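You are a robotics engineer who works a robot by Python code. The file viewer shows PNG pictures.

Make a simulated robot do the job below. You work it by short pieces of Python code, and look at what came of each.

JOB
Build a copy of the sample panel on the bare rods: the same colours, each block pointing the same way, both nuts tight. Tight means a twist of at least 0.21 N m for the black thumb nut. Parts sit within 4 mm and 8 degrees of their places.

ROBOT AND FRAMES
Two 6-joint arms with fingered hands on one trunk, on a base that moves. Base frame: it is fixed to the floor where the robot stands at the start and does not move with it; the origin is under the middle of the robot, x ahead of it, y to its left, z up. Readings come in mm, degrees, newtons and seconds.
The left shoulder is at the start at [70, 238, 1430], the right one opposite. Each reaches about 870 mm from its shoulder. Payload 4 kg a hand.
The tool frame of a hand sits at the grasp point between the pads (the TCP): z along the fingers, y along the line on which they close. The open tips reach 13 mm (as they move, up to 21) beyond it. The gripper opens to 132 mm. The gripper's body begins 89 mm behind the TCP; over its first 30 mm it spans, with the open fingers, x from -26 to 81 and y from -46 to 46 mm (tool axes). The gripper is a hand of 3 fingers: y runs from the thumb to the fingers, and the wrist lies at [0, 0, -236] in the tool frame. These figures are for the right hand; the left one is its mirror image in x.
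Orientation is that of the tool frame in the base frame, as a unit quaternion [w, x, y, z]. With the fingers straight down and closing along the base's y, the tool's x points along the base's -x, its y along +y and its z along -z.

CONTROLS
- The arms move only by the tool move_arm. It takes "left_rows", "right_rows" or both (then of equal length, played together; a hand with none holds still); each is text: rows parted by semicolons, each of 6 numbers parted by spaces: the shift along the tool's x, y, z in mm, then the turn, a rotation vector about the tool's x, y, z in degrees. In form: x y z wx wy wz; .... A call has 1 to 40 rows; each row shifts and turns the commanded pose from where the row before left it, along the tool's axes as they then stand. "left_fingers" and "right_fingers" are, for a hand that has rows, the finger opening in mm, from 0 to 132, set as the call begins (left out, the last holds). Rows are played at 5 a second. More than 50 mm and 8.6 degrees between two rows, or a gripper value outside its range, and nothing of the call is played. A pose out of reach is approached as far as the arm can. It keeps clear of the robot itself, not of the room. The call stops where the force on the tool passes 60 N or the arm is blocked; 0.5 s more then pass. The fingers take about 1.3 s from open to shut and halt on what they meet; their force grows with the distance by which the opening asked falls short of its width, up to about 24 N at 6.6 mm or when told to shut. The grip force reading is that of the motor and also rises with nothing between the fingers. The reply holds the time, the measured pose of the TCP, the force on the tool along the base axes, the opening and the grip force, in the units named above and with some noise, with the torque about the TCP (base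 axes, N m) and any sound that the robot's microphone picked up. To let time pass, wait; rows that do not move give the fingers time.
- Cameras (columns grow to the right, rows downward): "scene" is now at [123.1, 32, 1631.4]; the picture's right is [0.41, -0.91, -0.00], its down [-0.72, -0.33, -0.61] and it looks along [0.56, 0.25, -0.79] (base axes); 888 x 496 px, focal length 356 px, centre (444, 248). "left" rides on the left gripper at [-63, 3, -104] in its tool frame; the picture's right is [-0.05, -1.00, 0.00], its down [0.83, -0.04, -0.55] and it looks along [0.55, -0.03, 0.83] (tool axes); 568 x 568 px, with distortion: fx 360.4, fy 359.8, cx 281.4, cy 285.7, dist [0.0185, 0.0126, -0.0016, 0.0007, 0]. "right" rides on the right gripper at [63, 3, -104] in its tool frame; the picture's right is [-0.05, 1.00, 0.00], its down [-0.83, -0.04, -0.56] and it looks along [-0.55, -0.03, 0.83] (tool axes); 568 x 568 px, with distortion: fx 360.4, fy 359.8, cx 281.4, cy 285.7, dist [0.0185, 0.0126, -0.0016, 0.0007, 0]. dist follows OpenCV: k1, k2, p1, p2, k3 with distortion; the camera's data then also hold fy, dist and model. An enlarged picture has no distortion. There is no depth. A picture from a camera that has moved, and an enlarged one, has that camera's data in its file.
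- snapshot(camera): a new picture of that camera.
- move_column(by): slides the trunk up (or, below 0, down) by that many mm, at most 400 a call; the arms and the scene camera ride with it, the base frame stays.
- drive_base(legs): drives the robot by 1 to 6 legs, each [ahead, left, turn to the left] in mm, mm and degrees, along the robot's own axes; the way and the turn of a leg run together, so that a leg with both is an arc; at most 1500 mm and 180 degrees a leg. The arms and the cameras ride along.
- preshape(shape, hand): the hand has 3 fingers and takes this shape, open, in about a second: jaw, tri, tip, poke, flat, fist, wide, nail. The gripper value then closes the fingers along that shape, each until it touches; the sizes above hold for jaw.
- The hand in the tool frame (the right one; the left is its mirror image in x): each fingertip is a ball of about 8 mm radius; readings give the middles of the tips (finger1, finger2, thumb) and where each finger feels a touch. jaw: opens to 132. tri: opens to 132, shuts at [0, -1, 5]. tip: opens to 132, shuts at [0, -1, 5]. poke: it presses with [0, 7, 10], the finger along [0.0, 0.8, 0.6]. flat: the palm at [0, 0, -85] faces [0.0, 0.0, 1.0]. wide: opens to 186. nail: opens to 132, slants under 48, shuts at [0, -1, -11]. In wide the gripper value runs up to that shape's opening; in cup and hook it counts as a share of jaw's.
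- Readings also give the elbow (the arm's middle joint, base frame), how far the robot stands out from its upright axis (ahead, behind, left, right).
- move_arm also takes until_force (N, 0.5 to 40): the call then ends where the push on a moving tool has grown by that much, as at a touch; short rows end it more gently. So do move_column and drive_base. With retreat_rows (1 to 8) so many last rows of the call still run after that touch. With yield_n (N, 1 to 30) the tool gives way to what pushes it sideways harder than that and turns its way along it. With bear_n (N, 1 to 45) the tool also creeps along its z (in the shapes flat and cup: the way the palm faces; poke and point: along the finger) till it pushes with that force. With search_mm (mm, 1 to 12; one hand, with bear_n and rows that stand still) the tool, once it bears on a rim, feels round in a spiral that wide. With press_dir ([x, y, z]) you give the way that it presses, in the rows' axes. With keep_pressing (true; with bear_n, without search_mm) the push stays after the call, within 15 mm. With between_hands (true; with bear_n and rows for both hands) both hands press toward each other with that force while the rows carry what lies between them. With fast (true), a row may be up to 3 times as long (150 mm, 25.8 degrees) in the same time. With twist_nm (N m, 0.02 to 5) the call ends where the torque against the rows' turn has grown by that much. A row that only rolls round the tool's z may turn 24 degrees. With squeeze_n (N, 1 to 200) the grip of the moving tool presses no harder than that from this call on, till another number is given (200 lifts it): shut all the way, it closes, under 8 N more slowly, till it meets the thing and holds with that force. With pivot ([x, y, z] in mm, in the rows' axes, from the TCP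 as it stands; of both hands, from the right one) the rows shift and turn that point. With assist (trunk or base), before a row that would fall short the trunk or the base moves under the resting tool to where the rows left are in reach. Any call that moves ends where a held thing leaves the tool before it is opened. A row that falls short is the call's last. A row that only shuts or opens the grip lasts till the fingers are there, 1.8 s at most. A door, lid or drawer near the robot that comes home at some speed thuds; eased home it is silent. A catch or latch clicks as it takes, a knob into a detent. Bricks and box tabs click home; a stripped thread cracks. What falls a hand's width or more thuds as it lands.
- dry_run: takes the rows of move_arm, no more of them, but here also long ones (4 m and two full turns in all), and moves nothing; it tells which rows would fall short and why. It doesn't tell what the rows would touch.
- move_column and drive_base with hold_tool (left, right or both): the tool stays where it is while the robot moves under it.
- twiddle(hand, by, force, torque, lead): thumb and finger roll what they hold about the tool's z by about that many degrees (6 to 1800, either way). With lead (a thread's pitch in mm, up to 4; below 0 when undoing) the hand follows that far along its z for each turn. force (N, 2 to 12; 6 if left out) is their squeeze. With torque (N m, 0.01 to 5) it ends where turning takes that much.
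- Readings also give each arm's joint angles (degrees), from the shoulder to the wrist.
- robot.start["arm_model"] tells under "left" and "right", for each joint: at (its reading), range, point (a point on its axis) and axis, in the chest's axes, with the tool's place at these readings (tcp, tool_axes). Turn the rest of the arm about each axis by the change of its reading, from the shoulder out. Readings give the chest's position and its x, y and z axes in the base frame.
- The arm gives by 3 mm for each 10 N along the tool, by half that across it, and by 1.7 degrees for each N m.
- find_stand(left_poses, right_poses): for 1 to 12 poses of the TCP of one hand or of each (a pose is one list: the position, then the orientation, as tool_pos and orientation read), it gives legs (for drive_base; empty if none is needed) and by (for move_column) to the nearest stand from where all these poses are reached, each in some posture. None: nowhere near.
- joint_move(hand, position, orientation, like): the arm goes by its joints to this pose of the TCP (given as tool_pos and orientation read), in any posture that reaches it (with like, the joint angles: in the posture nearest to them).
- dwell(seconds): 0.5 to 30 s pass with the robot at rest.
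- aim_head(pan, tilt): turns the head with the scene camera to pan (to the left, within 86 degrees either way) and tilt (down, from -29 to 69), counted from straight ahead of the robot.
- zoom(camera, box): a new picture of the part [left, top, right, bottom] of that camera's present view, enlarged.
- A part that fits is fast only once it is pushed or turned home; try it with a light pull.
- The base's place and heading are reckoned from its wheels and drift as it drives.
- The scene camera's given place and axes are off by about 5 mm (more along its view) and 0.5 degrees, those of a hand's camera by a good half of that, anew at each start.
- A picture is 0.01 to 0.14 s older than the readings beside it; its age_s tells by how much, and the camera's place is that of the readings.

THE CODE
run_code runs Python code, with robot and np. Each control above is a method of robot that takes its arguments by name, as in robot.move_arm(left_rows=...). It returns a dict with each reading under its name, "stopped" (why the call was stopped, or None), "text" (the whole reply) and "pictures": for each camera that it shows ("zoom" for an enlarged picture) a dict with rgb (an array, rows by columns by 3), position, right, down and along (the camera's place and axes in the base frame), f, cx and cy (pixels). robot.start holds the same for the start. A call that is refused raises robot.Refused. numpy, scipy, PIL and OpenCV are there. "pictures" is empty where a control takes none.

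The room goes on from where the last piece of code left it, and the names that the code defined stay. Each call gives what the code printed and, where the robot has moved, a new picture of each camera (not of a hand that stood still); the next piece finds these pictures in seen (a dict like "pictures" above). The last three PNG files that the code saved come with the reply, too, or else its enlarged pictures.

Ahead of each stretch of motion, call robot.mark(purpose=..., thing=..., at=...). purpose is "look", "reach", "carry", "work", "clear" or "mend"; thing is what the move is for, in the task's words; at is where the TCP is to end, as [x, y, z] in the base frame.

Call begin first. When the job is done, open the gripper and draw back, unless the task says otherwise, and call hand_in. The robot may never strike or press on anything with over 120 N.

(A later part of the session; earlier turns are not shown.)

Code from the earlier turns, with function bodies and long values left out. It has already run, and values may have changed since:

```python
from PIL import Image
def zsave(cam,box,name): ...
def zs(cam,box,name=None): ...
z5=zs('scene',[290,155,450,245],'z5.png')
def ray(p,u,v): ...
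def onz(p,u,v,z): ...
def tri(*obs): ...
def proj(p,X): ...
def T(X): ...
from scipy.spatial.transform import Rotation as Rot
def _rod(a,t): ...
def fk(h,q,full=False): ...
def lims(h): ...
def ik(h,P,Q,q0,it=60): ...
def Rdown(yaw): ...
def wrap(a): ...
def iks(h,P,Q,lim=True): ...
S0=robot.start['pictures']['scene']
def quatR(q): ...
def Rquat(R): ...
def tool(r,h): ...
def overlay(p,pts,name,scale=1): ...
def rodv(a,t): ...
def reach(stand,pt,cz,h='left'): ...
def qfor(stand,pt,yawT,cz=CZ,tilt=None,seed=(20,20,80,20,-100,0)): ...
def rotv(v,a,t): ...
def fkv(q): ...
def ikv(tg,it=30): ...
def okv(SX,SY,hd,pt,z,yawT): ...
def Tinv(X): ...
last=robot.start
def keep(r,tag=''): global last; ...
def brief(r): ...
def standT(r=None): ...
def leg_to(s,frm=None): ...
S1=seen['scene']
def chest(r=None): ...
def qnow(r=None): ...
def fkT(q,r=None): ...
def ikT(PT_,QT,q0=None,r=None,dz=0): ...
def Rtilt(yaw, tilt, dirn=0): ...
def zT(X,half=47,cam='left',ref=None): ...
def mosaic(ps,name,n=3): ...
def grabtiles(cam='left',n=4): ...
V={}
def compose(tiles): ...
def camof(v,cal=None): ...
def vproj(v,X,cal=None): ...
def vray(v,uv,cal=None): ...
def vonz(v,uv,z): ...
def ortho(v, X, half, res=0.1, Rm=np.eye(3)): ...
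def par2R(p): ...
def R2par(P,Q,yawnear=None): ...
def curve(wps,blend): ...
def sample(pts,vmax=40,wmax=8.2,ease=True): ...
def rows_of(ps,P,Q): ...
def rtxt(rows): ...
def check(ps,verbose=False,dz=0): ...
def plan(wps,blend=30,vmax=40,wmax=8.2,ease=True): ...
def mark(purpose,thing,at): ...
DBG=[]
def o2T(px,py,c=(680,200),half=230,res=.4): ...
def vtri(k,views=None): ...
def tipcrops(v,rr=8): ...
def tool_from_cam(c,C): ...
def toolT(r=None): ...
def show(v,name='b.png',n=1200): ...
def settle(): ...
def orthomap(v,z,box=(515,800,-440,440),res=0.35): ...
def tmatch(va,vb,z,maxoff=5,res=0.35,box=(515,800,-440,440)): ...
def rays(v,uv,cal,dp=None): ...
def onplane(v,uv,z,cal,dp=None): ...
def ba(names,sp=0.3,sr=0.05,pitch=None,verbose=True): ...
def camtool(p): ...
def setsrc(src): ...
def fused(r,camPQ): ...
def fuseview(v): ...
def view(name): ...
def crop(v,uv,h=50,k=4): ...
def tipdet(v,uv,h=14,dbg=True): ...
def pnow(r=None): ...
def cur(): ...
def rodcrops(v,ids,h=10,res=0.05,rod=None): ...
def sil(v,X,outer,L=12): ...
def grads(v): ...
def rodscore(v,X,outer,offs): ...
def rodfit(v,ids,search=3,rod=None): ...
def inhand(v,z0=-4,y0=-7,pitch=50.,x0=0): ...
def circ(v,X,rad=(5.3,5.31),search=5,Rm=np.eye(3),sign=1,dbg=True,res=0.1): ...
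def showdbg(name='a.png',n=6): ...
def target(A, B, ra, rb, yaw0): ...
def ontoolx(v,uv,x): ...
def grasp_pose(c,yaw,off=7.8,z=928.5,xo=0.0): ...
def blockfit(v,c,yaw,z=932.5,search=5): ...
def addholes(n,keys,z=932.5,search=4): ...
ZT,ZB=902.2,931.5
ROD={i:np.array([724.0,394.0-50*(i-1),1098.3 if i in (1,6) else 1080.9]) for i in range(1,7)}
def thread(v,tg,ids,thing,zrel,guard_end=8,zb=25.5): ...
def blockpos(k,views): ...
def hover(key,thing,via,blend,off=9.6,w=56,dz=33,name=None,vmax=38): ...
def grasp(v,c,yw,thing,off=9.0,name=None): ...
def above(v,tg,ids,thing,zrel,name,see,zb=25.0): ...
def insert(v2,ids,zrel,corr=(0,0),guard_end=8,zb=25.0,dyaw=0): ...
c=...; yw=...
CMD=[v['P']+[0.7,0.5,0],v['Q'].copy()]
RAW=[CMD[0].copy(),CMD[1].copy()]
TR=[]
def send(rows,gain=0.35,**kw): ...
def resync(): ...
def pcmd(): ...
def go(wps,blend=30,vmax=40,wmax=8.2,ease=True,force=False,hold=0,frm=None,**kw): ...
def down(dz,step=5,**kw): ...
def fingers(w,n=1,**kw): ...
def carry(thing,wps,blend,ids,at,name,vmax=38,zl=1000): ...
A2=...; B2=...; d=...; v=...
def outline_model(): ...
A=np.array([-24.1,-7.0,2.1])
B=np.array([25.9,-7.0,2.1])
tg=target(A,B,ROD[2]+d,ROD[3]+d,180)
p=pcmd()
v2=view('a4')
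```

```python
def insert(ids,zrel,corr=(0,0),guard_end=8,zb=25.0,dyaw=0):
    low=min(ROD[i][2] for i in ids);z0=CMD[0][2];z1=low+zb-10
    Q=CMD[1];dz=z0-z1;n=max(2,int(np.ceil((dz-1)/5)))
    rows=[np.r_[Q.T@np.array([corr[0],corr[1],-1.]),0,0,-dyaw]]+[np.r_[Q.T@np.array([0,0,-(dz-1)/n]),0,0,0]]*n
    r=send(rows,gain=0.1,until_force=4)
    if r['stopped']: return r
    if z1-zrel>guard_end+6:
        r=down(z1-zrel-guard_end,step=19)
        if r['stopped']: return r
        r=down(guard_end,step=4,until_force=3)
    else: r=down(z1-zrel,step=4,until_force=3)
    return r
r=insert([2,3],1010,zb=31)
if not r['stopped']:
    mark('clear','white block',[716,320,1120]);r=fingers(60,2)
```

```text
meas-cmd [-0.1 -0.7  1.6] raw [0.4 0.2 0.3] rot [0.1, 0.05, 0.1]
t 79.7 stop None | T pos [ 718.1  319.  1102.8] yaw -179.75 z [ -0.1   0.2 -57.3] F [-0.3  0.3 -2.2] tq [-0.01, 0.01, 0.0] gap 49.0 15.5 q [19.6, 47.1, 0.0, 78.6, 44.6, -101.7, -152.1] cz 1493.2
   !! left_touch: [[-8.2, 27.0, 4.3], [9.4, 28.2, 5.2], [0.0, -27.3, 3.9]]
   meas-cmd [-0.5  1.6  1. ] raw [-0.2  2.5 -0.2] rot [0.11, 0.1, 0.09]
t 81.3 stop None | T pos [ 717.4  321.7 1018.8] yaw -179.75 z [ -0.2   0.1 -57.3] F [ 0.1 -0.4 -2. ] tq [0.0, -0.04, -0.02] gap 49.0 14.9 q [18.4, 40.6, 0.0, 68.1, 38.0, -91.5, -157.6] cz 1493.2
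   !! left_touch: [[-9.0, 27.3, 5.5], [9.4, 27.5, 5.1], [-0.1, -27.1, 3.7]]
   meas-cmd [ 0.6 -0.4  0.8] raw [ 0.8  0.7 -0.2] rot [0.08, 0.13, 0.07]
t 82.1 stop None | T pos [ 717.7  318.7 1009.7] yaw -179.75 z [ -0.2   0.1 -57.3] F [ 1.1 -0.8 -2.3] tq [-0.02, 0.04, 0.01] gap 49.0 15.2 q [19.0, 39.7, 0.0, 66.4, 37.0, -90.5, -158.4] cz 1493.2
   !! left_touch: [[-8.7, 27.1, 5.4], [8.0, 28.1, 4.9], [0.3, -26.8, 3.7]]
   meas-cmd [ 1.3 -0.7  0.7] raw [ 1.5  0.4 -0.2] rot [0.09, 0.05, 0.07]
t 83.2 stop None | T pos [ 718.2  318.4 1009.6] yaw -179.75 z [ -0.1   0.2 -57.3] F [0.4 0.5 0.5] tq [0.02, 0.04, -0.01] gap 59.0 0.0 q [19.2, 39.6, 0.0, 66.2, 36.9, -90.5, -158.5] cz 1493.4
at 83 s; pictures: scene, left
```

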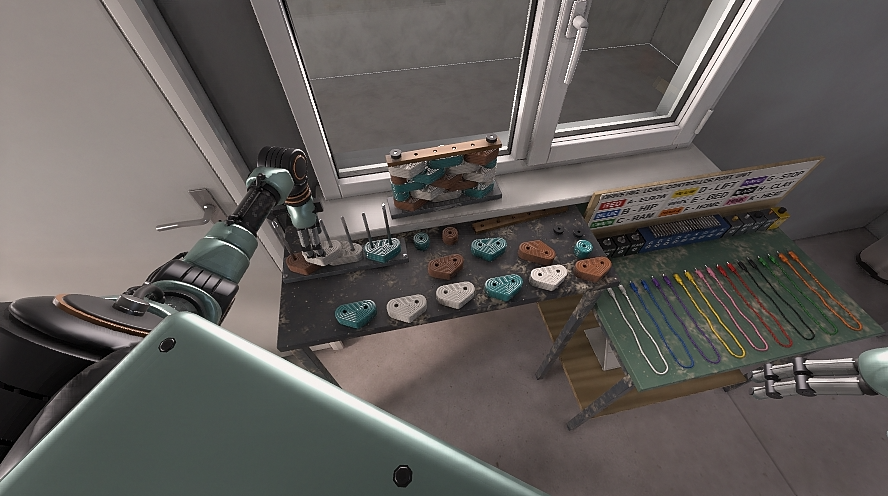

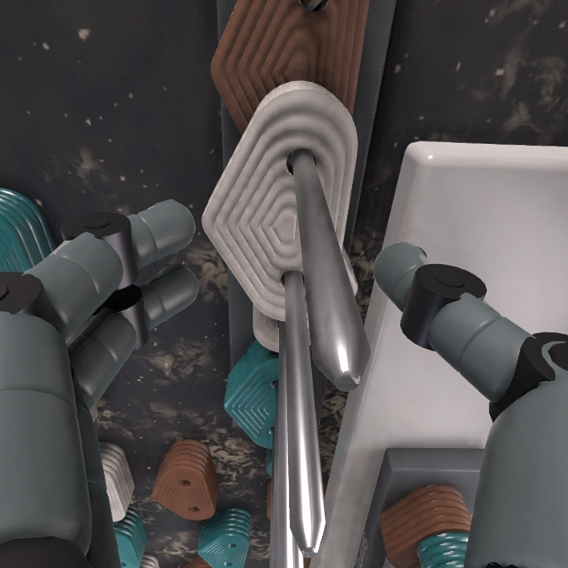

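```python
print('Wr h2',circ(V['h2'],vonz(V['h2'],np.array([27,433])*2.04,ZB),search=4)[3]);showdbg('c.png')
n1=zs('scene',[235,90,375,250],'a.png')
for n in ('i1','k1','h1'):
    Image.fromarray(V[n]['rgb'][:1300,1000:]).save('tmp_%s.png'%n)
mosaic([V['i1']['rgb'][:1400,1100:],V['h1']['rgb'][:1400,1100:]],'b.png',2)
print(S0['position'],S1['position'])
```

```text
Wr h2 [914.8 403.7 931.5]
[ 123.1   32.  1631.4] [  80.   159.7 1695.6]
at 83 s; pictures: tmp_k1.png, tmp_h1.png, b.png
```

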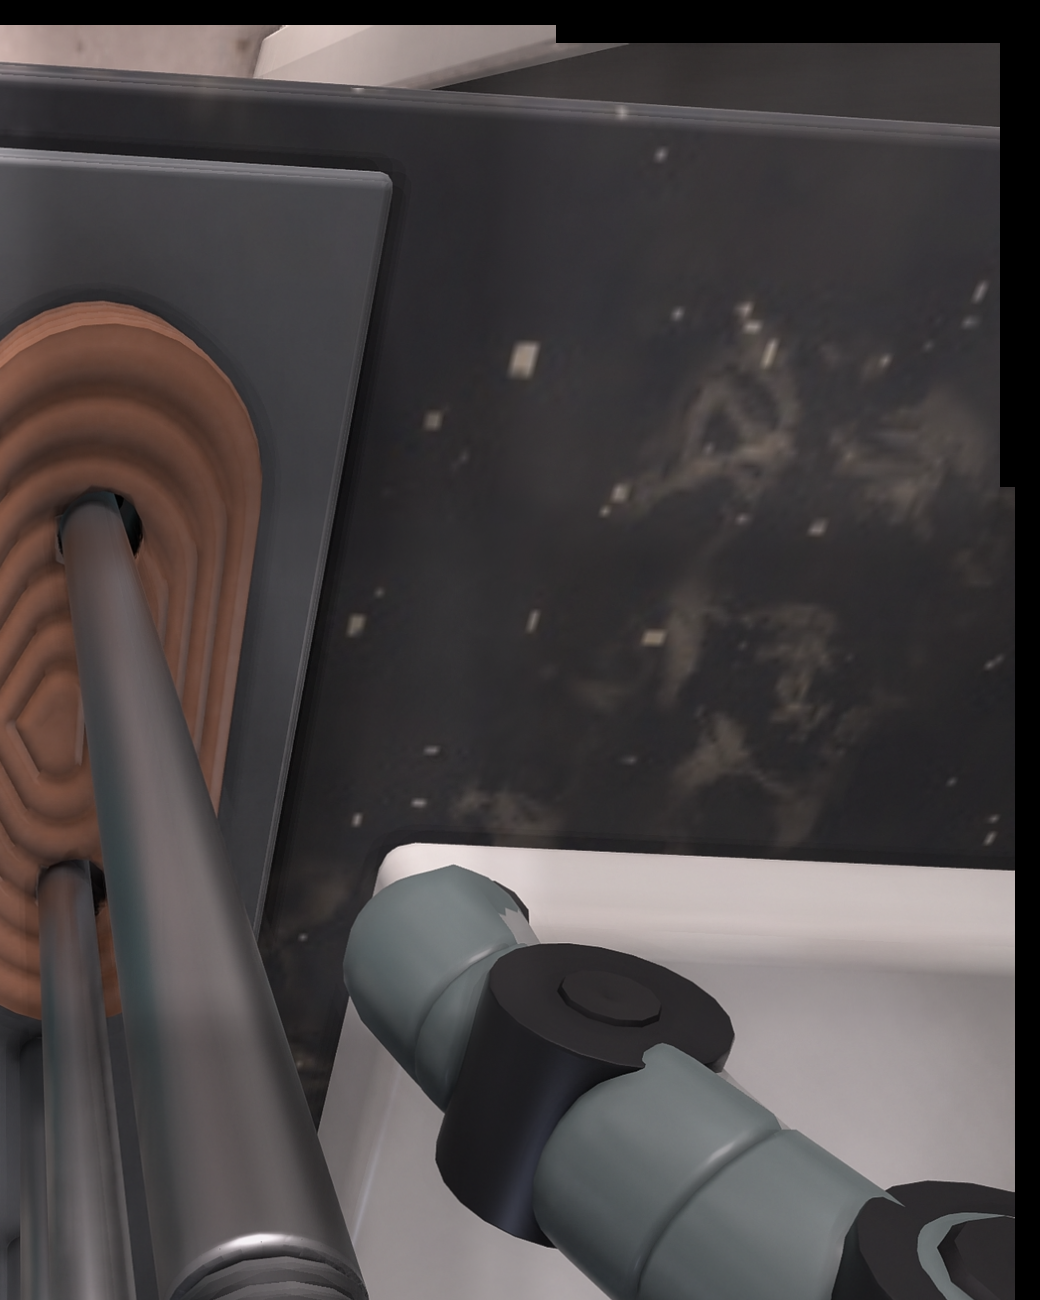

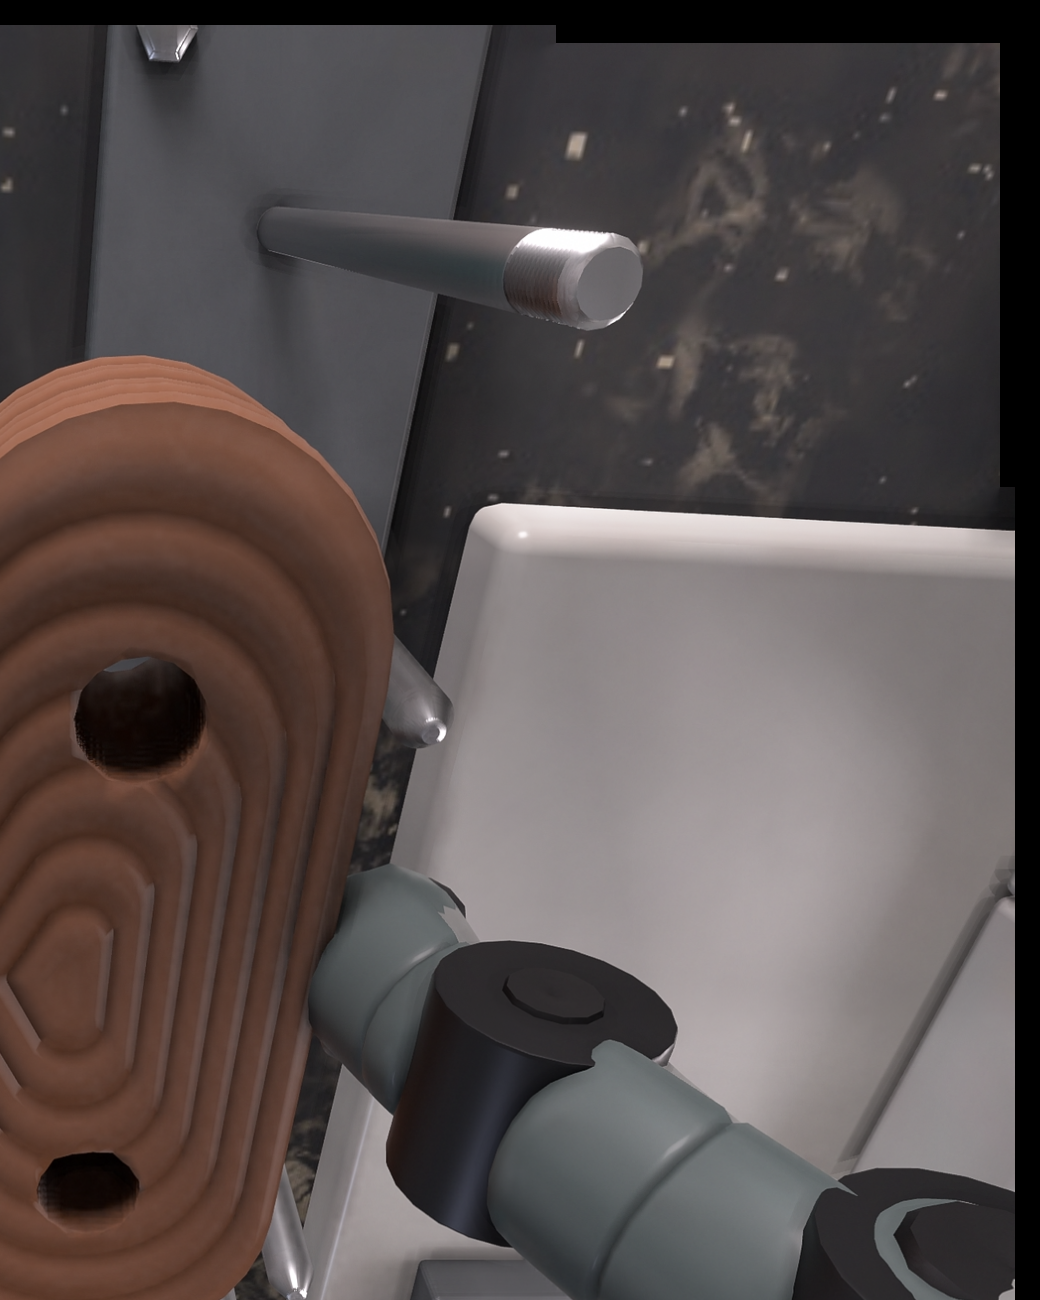

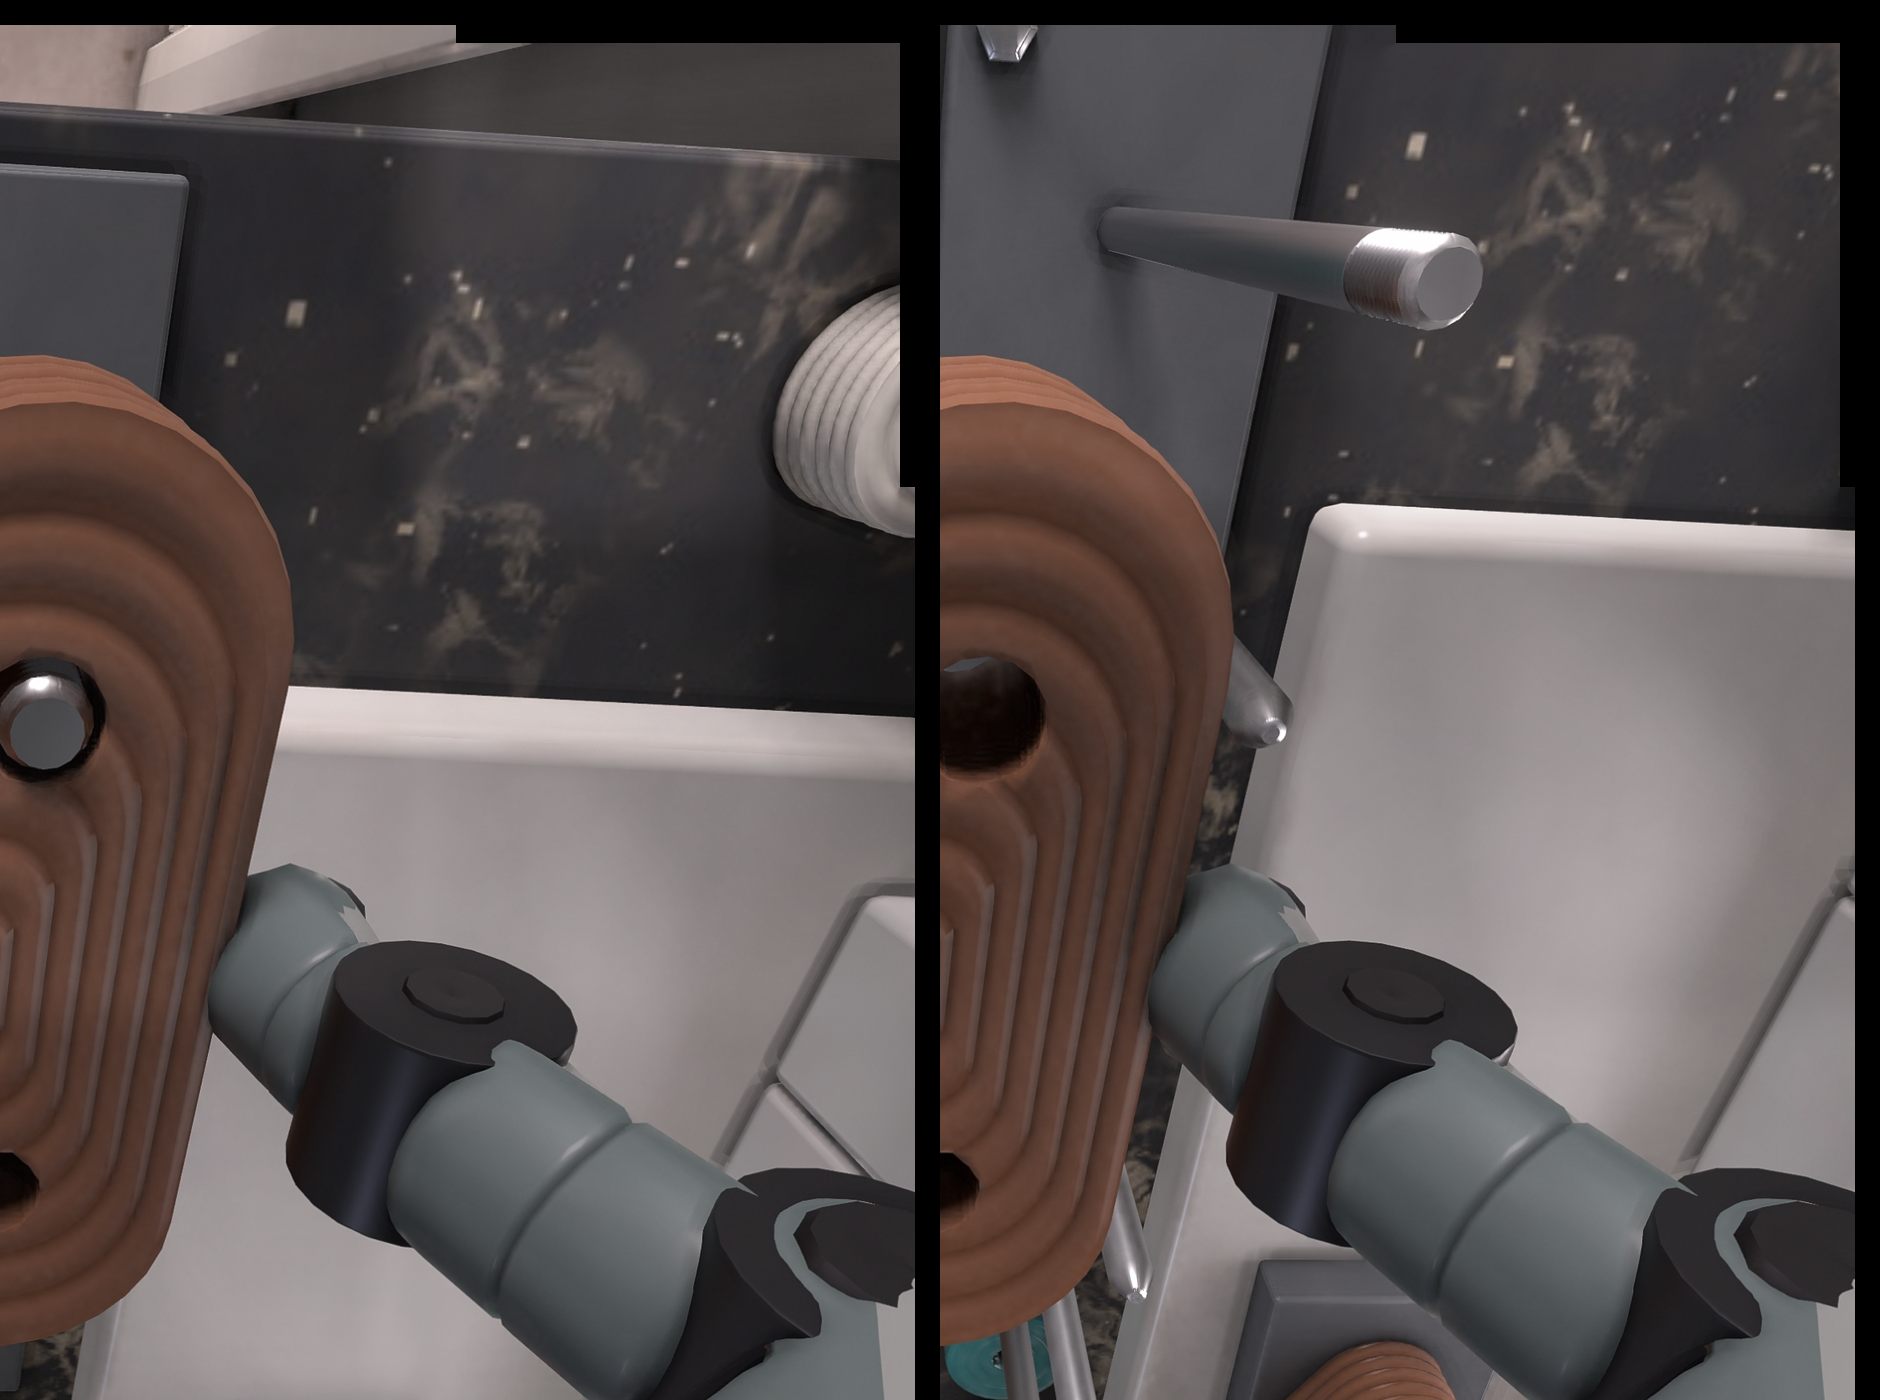

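```python
def vtri2(*obs):
    A=np.zeros((3,3));b=np.zeros(3);rs=[]
    for n,uv in obs:
        o,d=vray(V[n],uv);M=np.eye(3)-np.outer(d,d);A+=M;b+=M@o;rs.append((o,M))
    X=np.linalg.solve(A,b);return X,np.array([np.linalg.norm(M@(X-o)) for o,M in rs])
print('door frame foot',vonz(V['i1'],(1100+142,80),0),vonz(V['i1'],(1100+155,45),0))
# vertical edges of the door frame: direction seen from above
for uv in [(1100+520,46),(1100+210,113),(1100+380,45),(1100+150,78)]:
    c_,d_=vray(V['i1'],uv);print(c_[:2],np.degrees(np.arctan2(d_[1],d_[0])).round(1),[np.round(c_+d_*(X-c_[0])/d_[0]) for X in (900,950,980)])
print('window frame corner',vtri2(('i1',(1100+868,897)),('h1',(1000+1003,897))))
print('sill corner',vtri2(('h1',(1000+490,508)),('k1',(1000+400,847))), vtri2(('h1',(1000+522,534)),('h2',(252*2.04,339*2.04))))
print('sample base corner',vtri2(('i1',(760*1.7,841*1.7)),('h1',(838*1.7,743*1.7))),vtri2(('i1',(906*1.7,841*1.7)),('a3',(852*2.04,341*2.04))))
# scene camera: offset against the hand-camera frame, then wall line
print('round, scene',T(onz(z5,226,83,ZB)),'wall',T(onz(z5,207,45,ZT)),T(onz(z5,330,52,ZT)))
Image.fromarray(n1['rgb']).save('a.png')
Image.fromarray(V['h2']['rgb'][500:2040,0:900]).save('b.png')
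```

```text
door frame foot [879.5 504.3   0. ] [886.1 525.8   0. ]
[711.5 430.3] 13.7 [array([900., 476., 693.]), array([950., 488., 560.]), array([980., 496., 480.])]
[711.5 430.3] 14.2 [array([900., 478., 186.]), array([950., 491., -81.]), array([ 980.,  498., -241.])]
[711.5 430.3] 16.9 [array([900., 488., 539.]), array([950., 503., 365.]), array([980., 512., 261.])]
[711.5 430.3] 23.5 [array([ 900.,  512., -100.]), array([ 950.,  534., -444.]), array([ 980.,  547., -650.])]
window frame corner (array([1345.1,   59.1,  484.4]), array([22.4, 22.4]))
sill corner (array([781.3, 342.2, 924.8]), array([0.5, 0.5])) (array([783.2, 341.1, 946.5]), array([0.9, 0.9]))
sample base corner (array([807.9, 129.9, 953.1]), array([0., 0.])) (array([878.2, 139. , 957.7]), array([0.5, 0.5]))
round, scene [931.1 394.2 931.5] wall [996.5 431.2 902.2] [996.  359.1 902.2]
at 83 s; pictures: a.png, b.png
```

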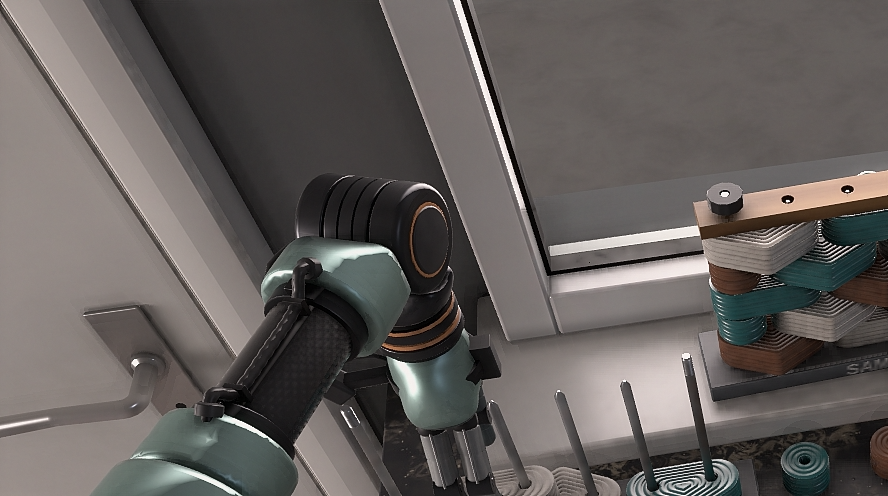

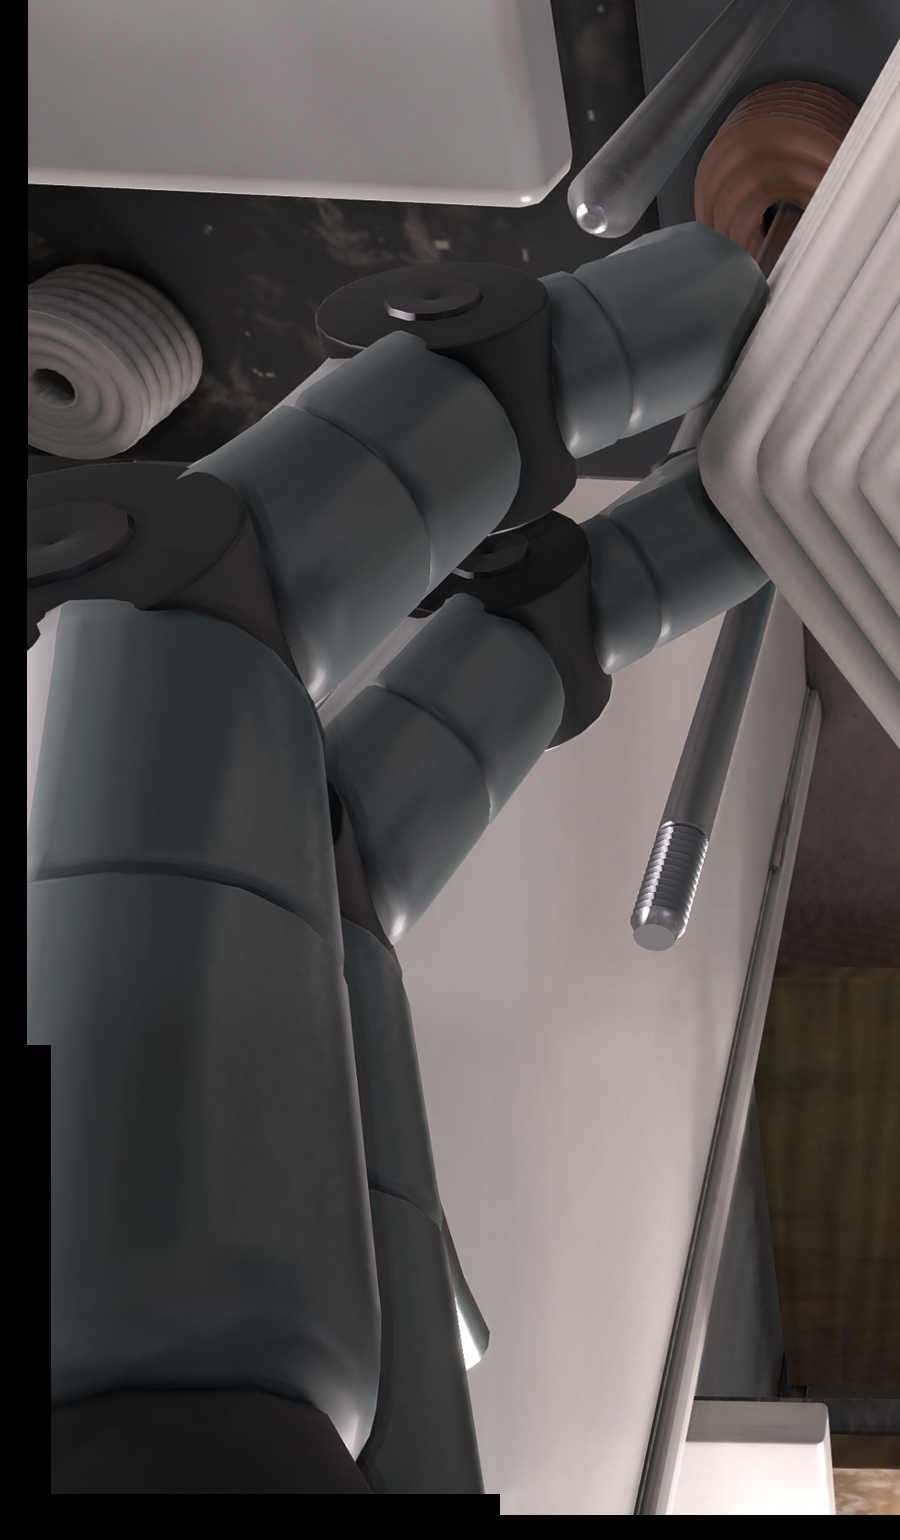

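```python
def Rz(a): return Rot.from_euler('z',a,degrees=True).as_matrix()
def ikS(stand,p,q0=None,cz=1493.5):
    p=np.array(list(p)+[0]*(6-len(p)),float);R_=Rz(stand[2])
    q0=[15,30,80,30,-95,p[3]-stand[2]-360] if q0 is None else q0
    q,e=ik('left',R_.T@(p[:3]-[stand[0],stand[1],cz])-[5,4,0],R_.T@par2R(p),q0,80)
    P,Q,ax,pt=fk('left',q,True)
    return q,e,R_@(pt[2]+[5,4,0])+[stand[0],stand[1],cz],R_@(pt[4]+[5,4,0])+[stand[0],stand[1],cz]
def carried(p,s0,s1):
    p=np.array(p,float);R_=Rz(s1[2]-s0[2]);P=R_@(p[:3]-[s0[0],s0[1],0])+[s1[0],s1[1],0];t=R_@np.array([p[4],p[5],0])
    return np.array([*P,p[3]+s1[2]-s0[2],t[0],t[1]])
print(standT())
for sN in [(200,150,-25),(180,160,-30),(170,170,-36),(220,130,-20)]:
    print(sN)
    for p in ([825,392,1132,305,11.5,3],[870,398,1050,305,11.5,3],[915,404,922,305,11.5,3]):
        q,e,el,wr=ikS(sN,p);print('  ',q,round(e,1),'elbow',el,'wrist',wr)
    print('  before the drive',carried([825,392,1132,305,11.5,3],sN,standT()))
```

```text
[  7.4 164.8 -36.5]
(200, 150, -25)
   [  4.7  52.8 105.6  45.5 -96.6 -19. ] 0.0 elbow [ 517.5  550.1 1303.4] wrist [ 777.8  379.6 1363.3]
   [ 11.2  39.5  86.4  31.9 -89.1 -32.8] 0.0 elbow [ 524.5  489.9 1257.3] wrist [ 822.8  385.6 1281.3]
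   [ 25.7  27.7  46.9  21.  -65.8 -47.6] 0.1 elbow [ 567.   409.8 1251.5] wrist [ 867.8  391.6 1153.4]
  before the drive [ 668.1  277.3 1132.   293.5   11.9    0.6]
(180, 160, -30)
   [ -3.7  66.1 104.4  55.9 -86.  -11.7] 0.0 elbow [ 528.9  575.8 1362.7] wrist [ 777.8  379.6 1363.3]
   [  7.1  46.9  85.1  38.8 -84.9 -28.5] 0.0 elbow [ 530.1  506.9 1280.5] wrist [ 822.8  385.6 1281.3]
   [ 24.4  32.3  44.4  25.5 -64.  -46.6] 0.0 elbow [ 570.1  411.5 1260. ] wrist [ 867.8  391.6 1153.3]
  before the drive [ 674.5  322.3 1132.   298.5   11.8    1.7]
(170, 170, -36)
   [-36.3 105.7 105.6  81.8 -47.9   7.4] 36.2 elbow [ 612.9  528.1 1546.5] wrist [ 777.7  341.9 1350.1]
   [ -4.2  59.2  86.7  50.4 -76.4 -20.4] 0.0 elbow [ 547.1  534.7 1328.1] wrist [ 822.8  385.6 1281.3]
   [ 17.6  38.7  47.3  32.9 -62.9 -43.2] 0.0 elbow [ 572.9  423.4 1264.7] wrist [ 867.8  391.6 1153.3]
  before the drive [ 664.3  381.  1132.   304.5   11.5    2.9]
(220, 130, -20)
   [   8.9   44.6  106.1   38.9 -101.8  -25.5] 0.1 elbow [ 509.   521.4 1273.4] wrist [ 777.8  379.7 1363.4]
   [ 13.8  34.   87.   27.2 -91.4 -37.4] 0.1 elbow [ 519.3  468.6 1243.2] wrist [ 822.8  385.7 1281.3]
   [ 26.8  24.1  47.9  17.8 -66.7 -50. ] 0.1 elbow [ 565.   400.4 1246.6] wrist [ 867.8  391.6 1153.3]
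  before the drive [ 661.9  244.1 1132.   288.5   11.9   -0.4]
at 83 s; pictures: none, as the robot has not moved
```

```python
def drive(s):
    s0=standT();leg=leg_to(s);print('leg',np.round(leg,1))
    r=keep(robot.drive_base(legs=[leg]));settle();resync();brief(r);print('stand',standT())
    for ln in r['text'].split('\n'):
        if any(w_ in ln.lower() for w_ in ('sound','heard','bump','thud','click','touch','micro')): print('   !!',ln)
    return r
SN=(200,150,-25)
p=pcmd();pre=carried([822,390,1135,305,11.5,3],SN,standT())
mark('clear','white block',[p[0],p[1],1125])
mark('reach','white round block',[915,404,924])
r=go([[p[0],p[1],1128,180,0,0],[700,300,1133,205,3,0],pre],blend=[14,12],left_fingers=56)
r=drive(SN)
v=view('n1');show(v,n=1000)
```

```text
margins [ 71.4  64.4  37.7 116.4  11.1  14.9] rows 18 
   meas-cmd [ 0.2 -0.2  0.2] raw [ 1.1  0.4 -0.6] rot [0.04, -0.13, -0.12]
t 88.0 stop None | T pos [ 665.1  275.2 1135.1] yaw -67.04 z [ 11.8   0.6 -56.1] F [-0.4  0.4 -1. ] tq [0.02, -0.01, 0.06] gap 56.3 0.1 q [5.2, 52.5, 0.0, 106.5, 45.2, -97.5, -18.7] cz 1493.4
leg [173.4  86.   11.5]
t 90.2 stop None | T pos [ 828.   390.7 1133.2] yaw -55.68 z [ 11.3   2.9 -56.1] F [ 0.6  0.2 -0.7] tq [0.01, 0.03, -0.01] gap 56.3 0.1 q [5.2, 52.5, 0.0, 106.4, 45.3, -97.5, -18.8] cz 1493.5
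stand [201.  154.3 -25.1]
at 90 s; pictures: scene, right, left, b.png
```

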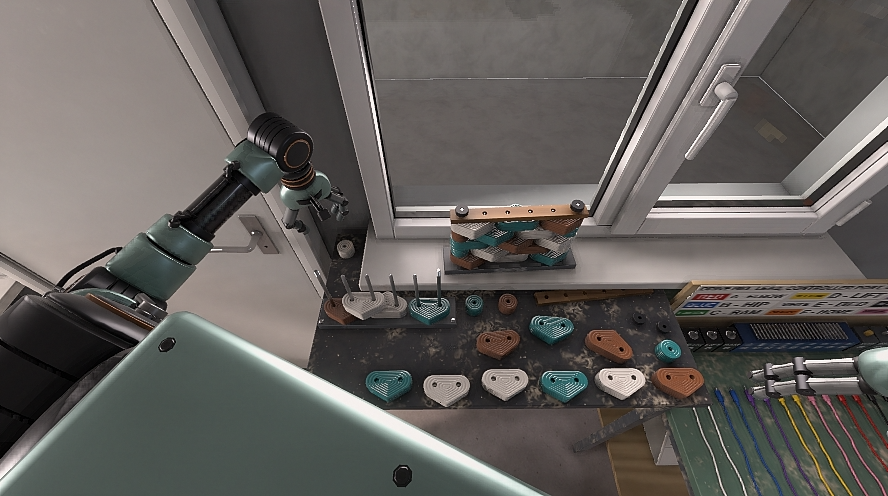

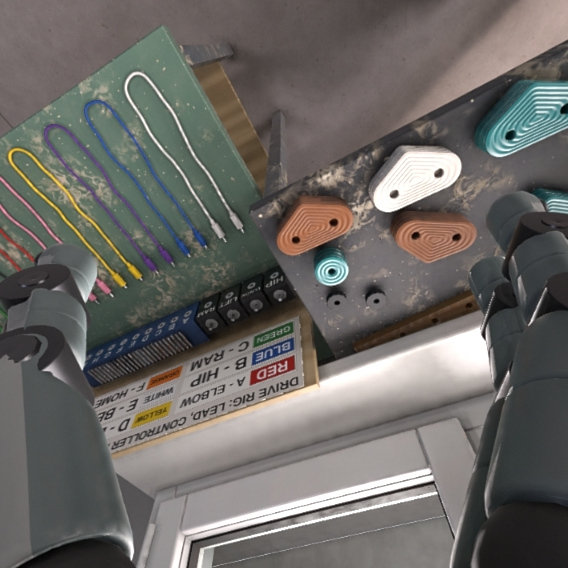

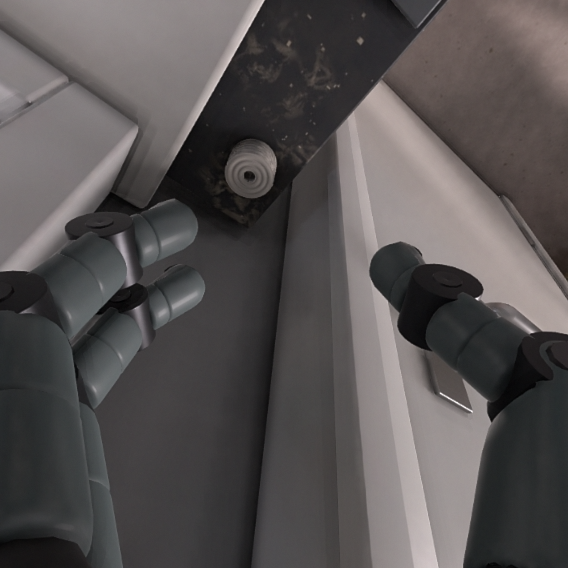

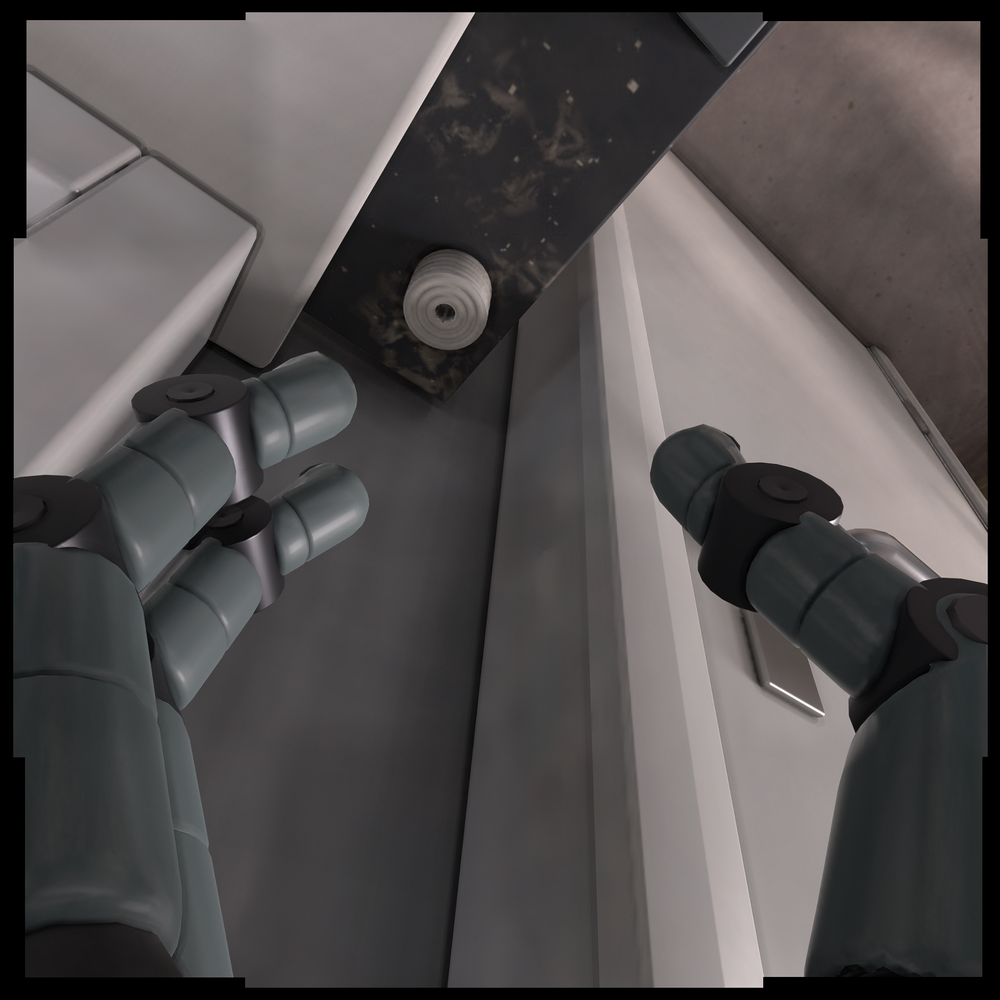

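```python
v=V['n1'];k=2.04
uv,s_,r_,Xr=circ(v,vonz(v,(445*k,312*k),ZB));print('round',Xr);DBG.clear()
for n in ('i1','k1','h1'):
    M=tmatch(V[n],v,ZT,12,box=(740,990,300,450));dd=np.array([m[3]-m[2] for m in M]);print(n,len(dd),*((np.median(dd,0),dd.std(0)) if len(dd) else ()))
print('table corner',vonz(v,(446*k,400*k),ZT),'wall',vonz(v,(305*k,314*k),ZT),'window corner',vonz(v,(259*k,228*k),950),'sill back',vonz(v,(268*k,368*k),950))
for nm,uv in (('frame/wall',(480,680)),('frame edge1',(597,680)),('frame edge2',(636,680)),('edge3',(714,680))):
    c_,d_=vray(v,np.array(uv)*k);print(nm,[np.round(c_+d_*(X-c_[0])/d_[0]) for X in (880,900,920,980)])
s1=zs('scene',[435,190,600,285],'a.png');s2=zs('scene',[520,275,720,405],'b.png');s3=zs('right',[300,230,500,430],'c.png')
```

```text
round [915.3 400.7 931.5]
i1 27 [ 0.3 -2.3  0. ] [0.2 0.2 0. ]
k1 17 [-0.1 -2.4  0. ] [0.2 0.2 0. ]
h1 24 [-0.1 -2.2  0. ] [1.4 1.2 0. ]
table corner [979.9 439.7 902.2] wall [982.9 343.6 902.2] window corner [924.2 310.3 950. ] sill back [991.6 341.9 950. ]
frame/wall [array([ 880.,  423., 1143.]), array([ 900.,  436., 1130.]), array([ 920.,  449., 1117.]), array([ 980.,  488., 1078.])]
frame edge1 [array([ 880.,  464., 1127.]), array([ 900.,  484., 1112.]), array([ 920.,  503., 1096.]), array([ 980.,  563., 1048.])]
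frame edge2 [array([ 880.,  481., 1121.]), array([ 900.,  503., 1104.]), array([ 920.,  526., 1087.]), array([ 980.,  594., 1036.])]
edge3 [array([ 880.,  521., 1104.]), array([ 900.,  551., 1085.]), array([ 920.,  580., 1065.]), array([ 980.,  669., 1006.])]
at 90 s; pictures: a.png, b.png, c.png
```

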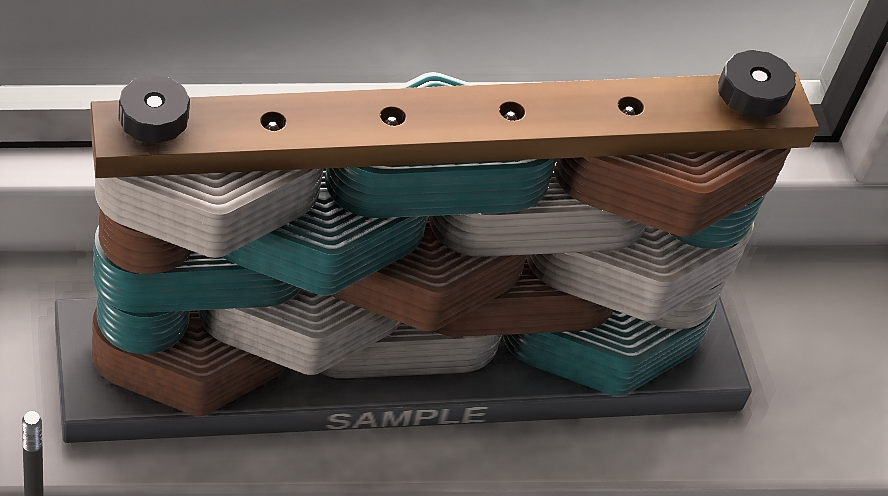

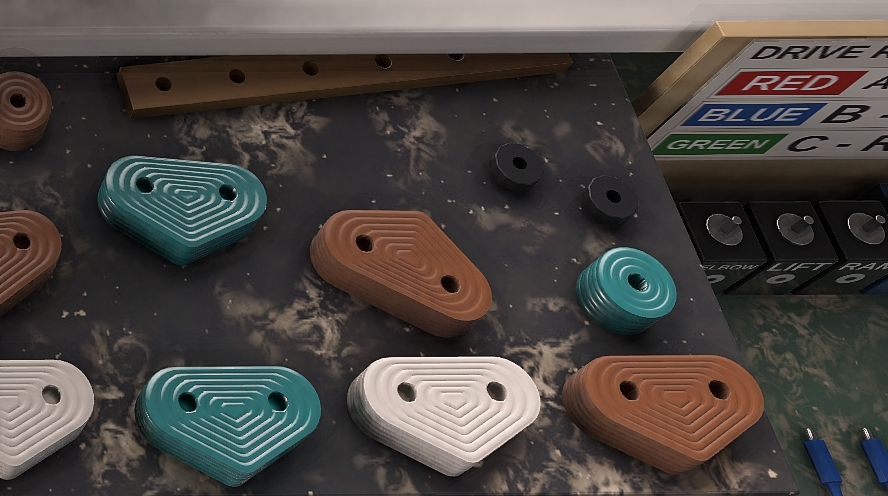

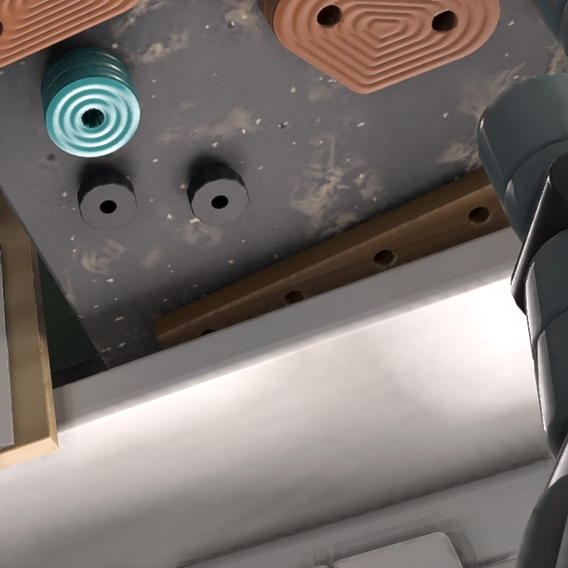

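```python
def roundpose(c,yaw,tilt=(0,0),depth=13,dz=0,yo=0.9):
    Q=par2R([0,0,0,yaw,*tilt]);P=np.array([c[0],c[1],ZB-depth+dz])-5*Q[:,2]-yo*Q[:,1];return [*P,yaw,*tilt]
g=roundpose(Xr,305,(11.5,3),dz=38);print(g)
mark('reach','white round block',g)
r=go([[g[0]-18,g[1]-2,1020,305,11.5,3],g],blend=40,vmax=30,left_fingers=47)
v=view('n2');show(v,n=900)
uv,s_,r_,Xr2=circ(v,Xr);print(Xr2,R2par(v['P'],v['Q']));showdbg()
```

```text
[np.float64(913.7874657167732), np.float64(401.1806692281749), np.float64(961.3282721939931), 305, 11.5, 3]
margins [ 72.7  53.   41.  122.   17.9 128.1] rows 8 
   meas-cmd [-1.9 -2.4  1.3] raw [-1.9 -2.4  1.3] rot [0.07, -0.17, -0.33]
t 92.3 stop None | T pos [911.8 399.6 960.9] yaw -55.64 z [ 11.6   3.  -56. ] F [-0.5 -0.  -0.6] tq [0.02, 0.02, 0.01] gap 46.2 0.1 q [21.3, 30.2, 0.0, 60.5, 22.9, -74.4, -43.9] cz 1494.4
[915.7 399.5 931.5] [911.9 398.8 962.6 304.7  11.7   3. ]
at 92 s; pictures: scene, left, b.png, a.png
```

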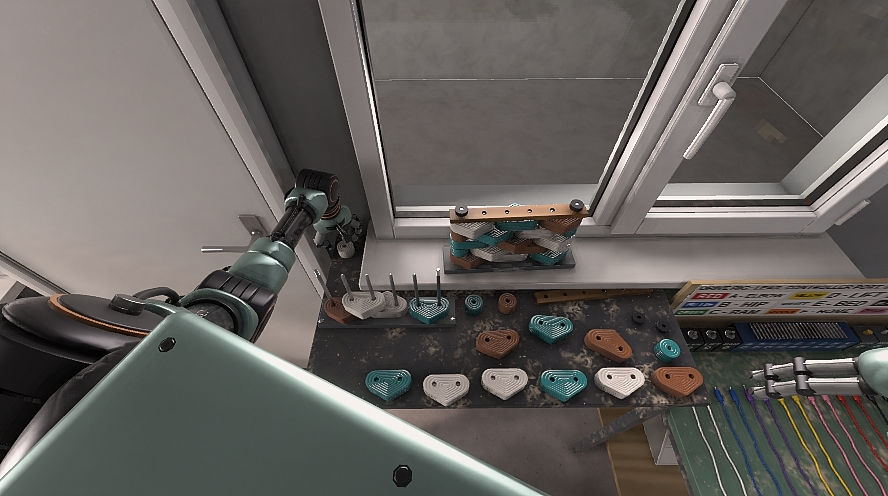

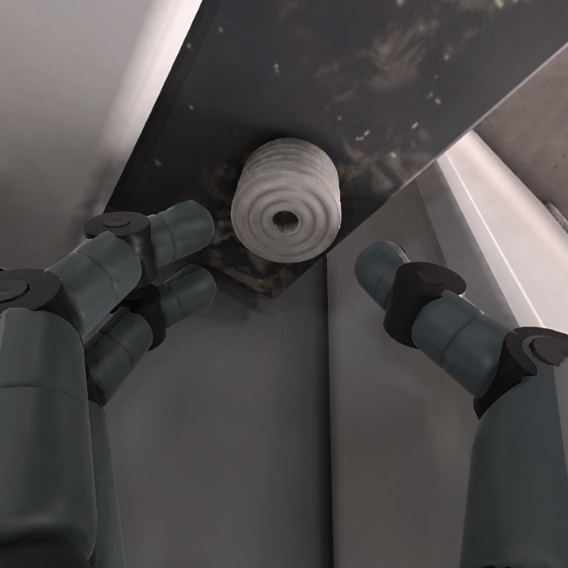

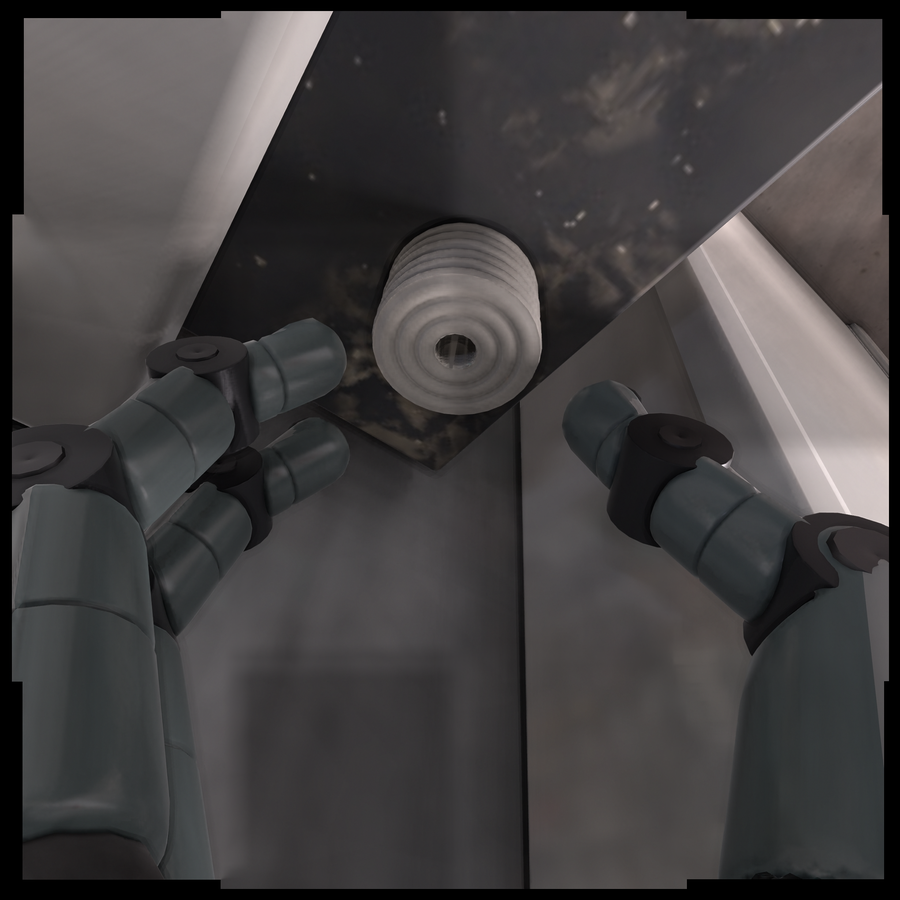

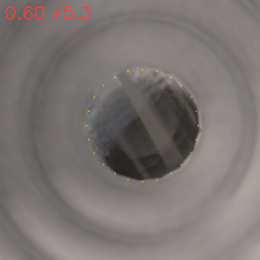

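```python
CMD[0]=CMD[0]+0.4*(v['P']-CMD[0])
g=roundpose(Xr2,305,(11.5,3));mark('reach','white round block',g)
r=go([g],vmax=10,until_force=4)
if not r['stopped']:
    r=fingers(22,1,squeeze_n=15)
    v=view('gWr');show(v,n=900)
    uv,s_,r_,Xh=circ(v,Xr2);uv2,s2_,r2_,Xo=circ(v,Xr2,rad=(18.5,21),sign=0,search=3);print(Xh,Xo,r2_,v['Q'].T@(Xh-v['P']),R2par(v['P'],v['Q']));showdbg()
```

```text
margins [ 88.4  50.4  46.1 141.7  42.  125. ] rows 5 
   meas-cmd [-0.7  0.7  0.7] raw [-1.8 -0.7  1.5] rot [0.06, 0.01, 0.14]
t 94.3 stop None | T pos [913.4 401.7 923.8] yaw -55.27 z [ 11.4   3.  -56.1] F [ 0.8 -0.3 -0.3] tq [0.01, -0.03, 0.0] gap 46.2 0.1 q [24.7, 27.6, 0.0, 49.2, 20.7, -66.9, -46.5] cz 1494.4
   meas-cmd [-0.2  0.5  0.6] raw [-1.5 -0.6  1.6] rot [0.02, -0.05, 0.11]
t 95.4 stop None | T pos [913.4 401.9 923.8] yaw -55.27 z [ 11.4   3.  -56.1] F [-0.1 -0.3  0.7] tq [0.01, 0.01, 0.01] gap 37.7 15.1 q [24.7, 27.6, 0.0, 49.3, 20.7, -66.8, -46.4] cz 1494.4
   !! left_touch: [[-9.1, 21.7, 5.0], [9.5, 22.4, 4.8], [-0.4, -20.1, 4.1]]
[915.4 400.2 931.5] [916.4 400.5 931.5] 20.899999999999977 [ 2.4  1.9 -6.9] [913.8 400.8 924.1 305.2  11.5   3.1]
at 95 s; pictures: scene, left, b.png, a.png
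```

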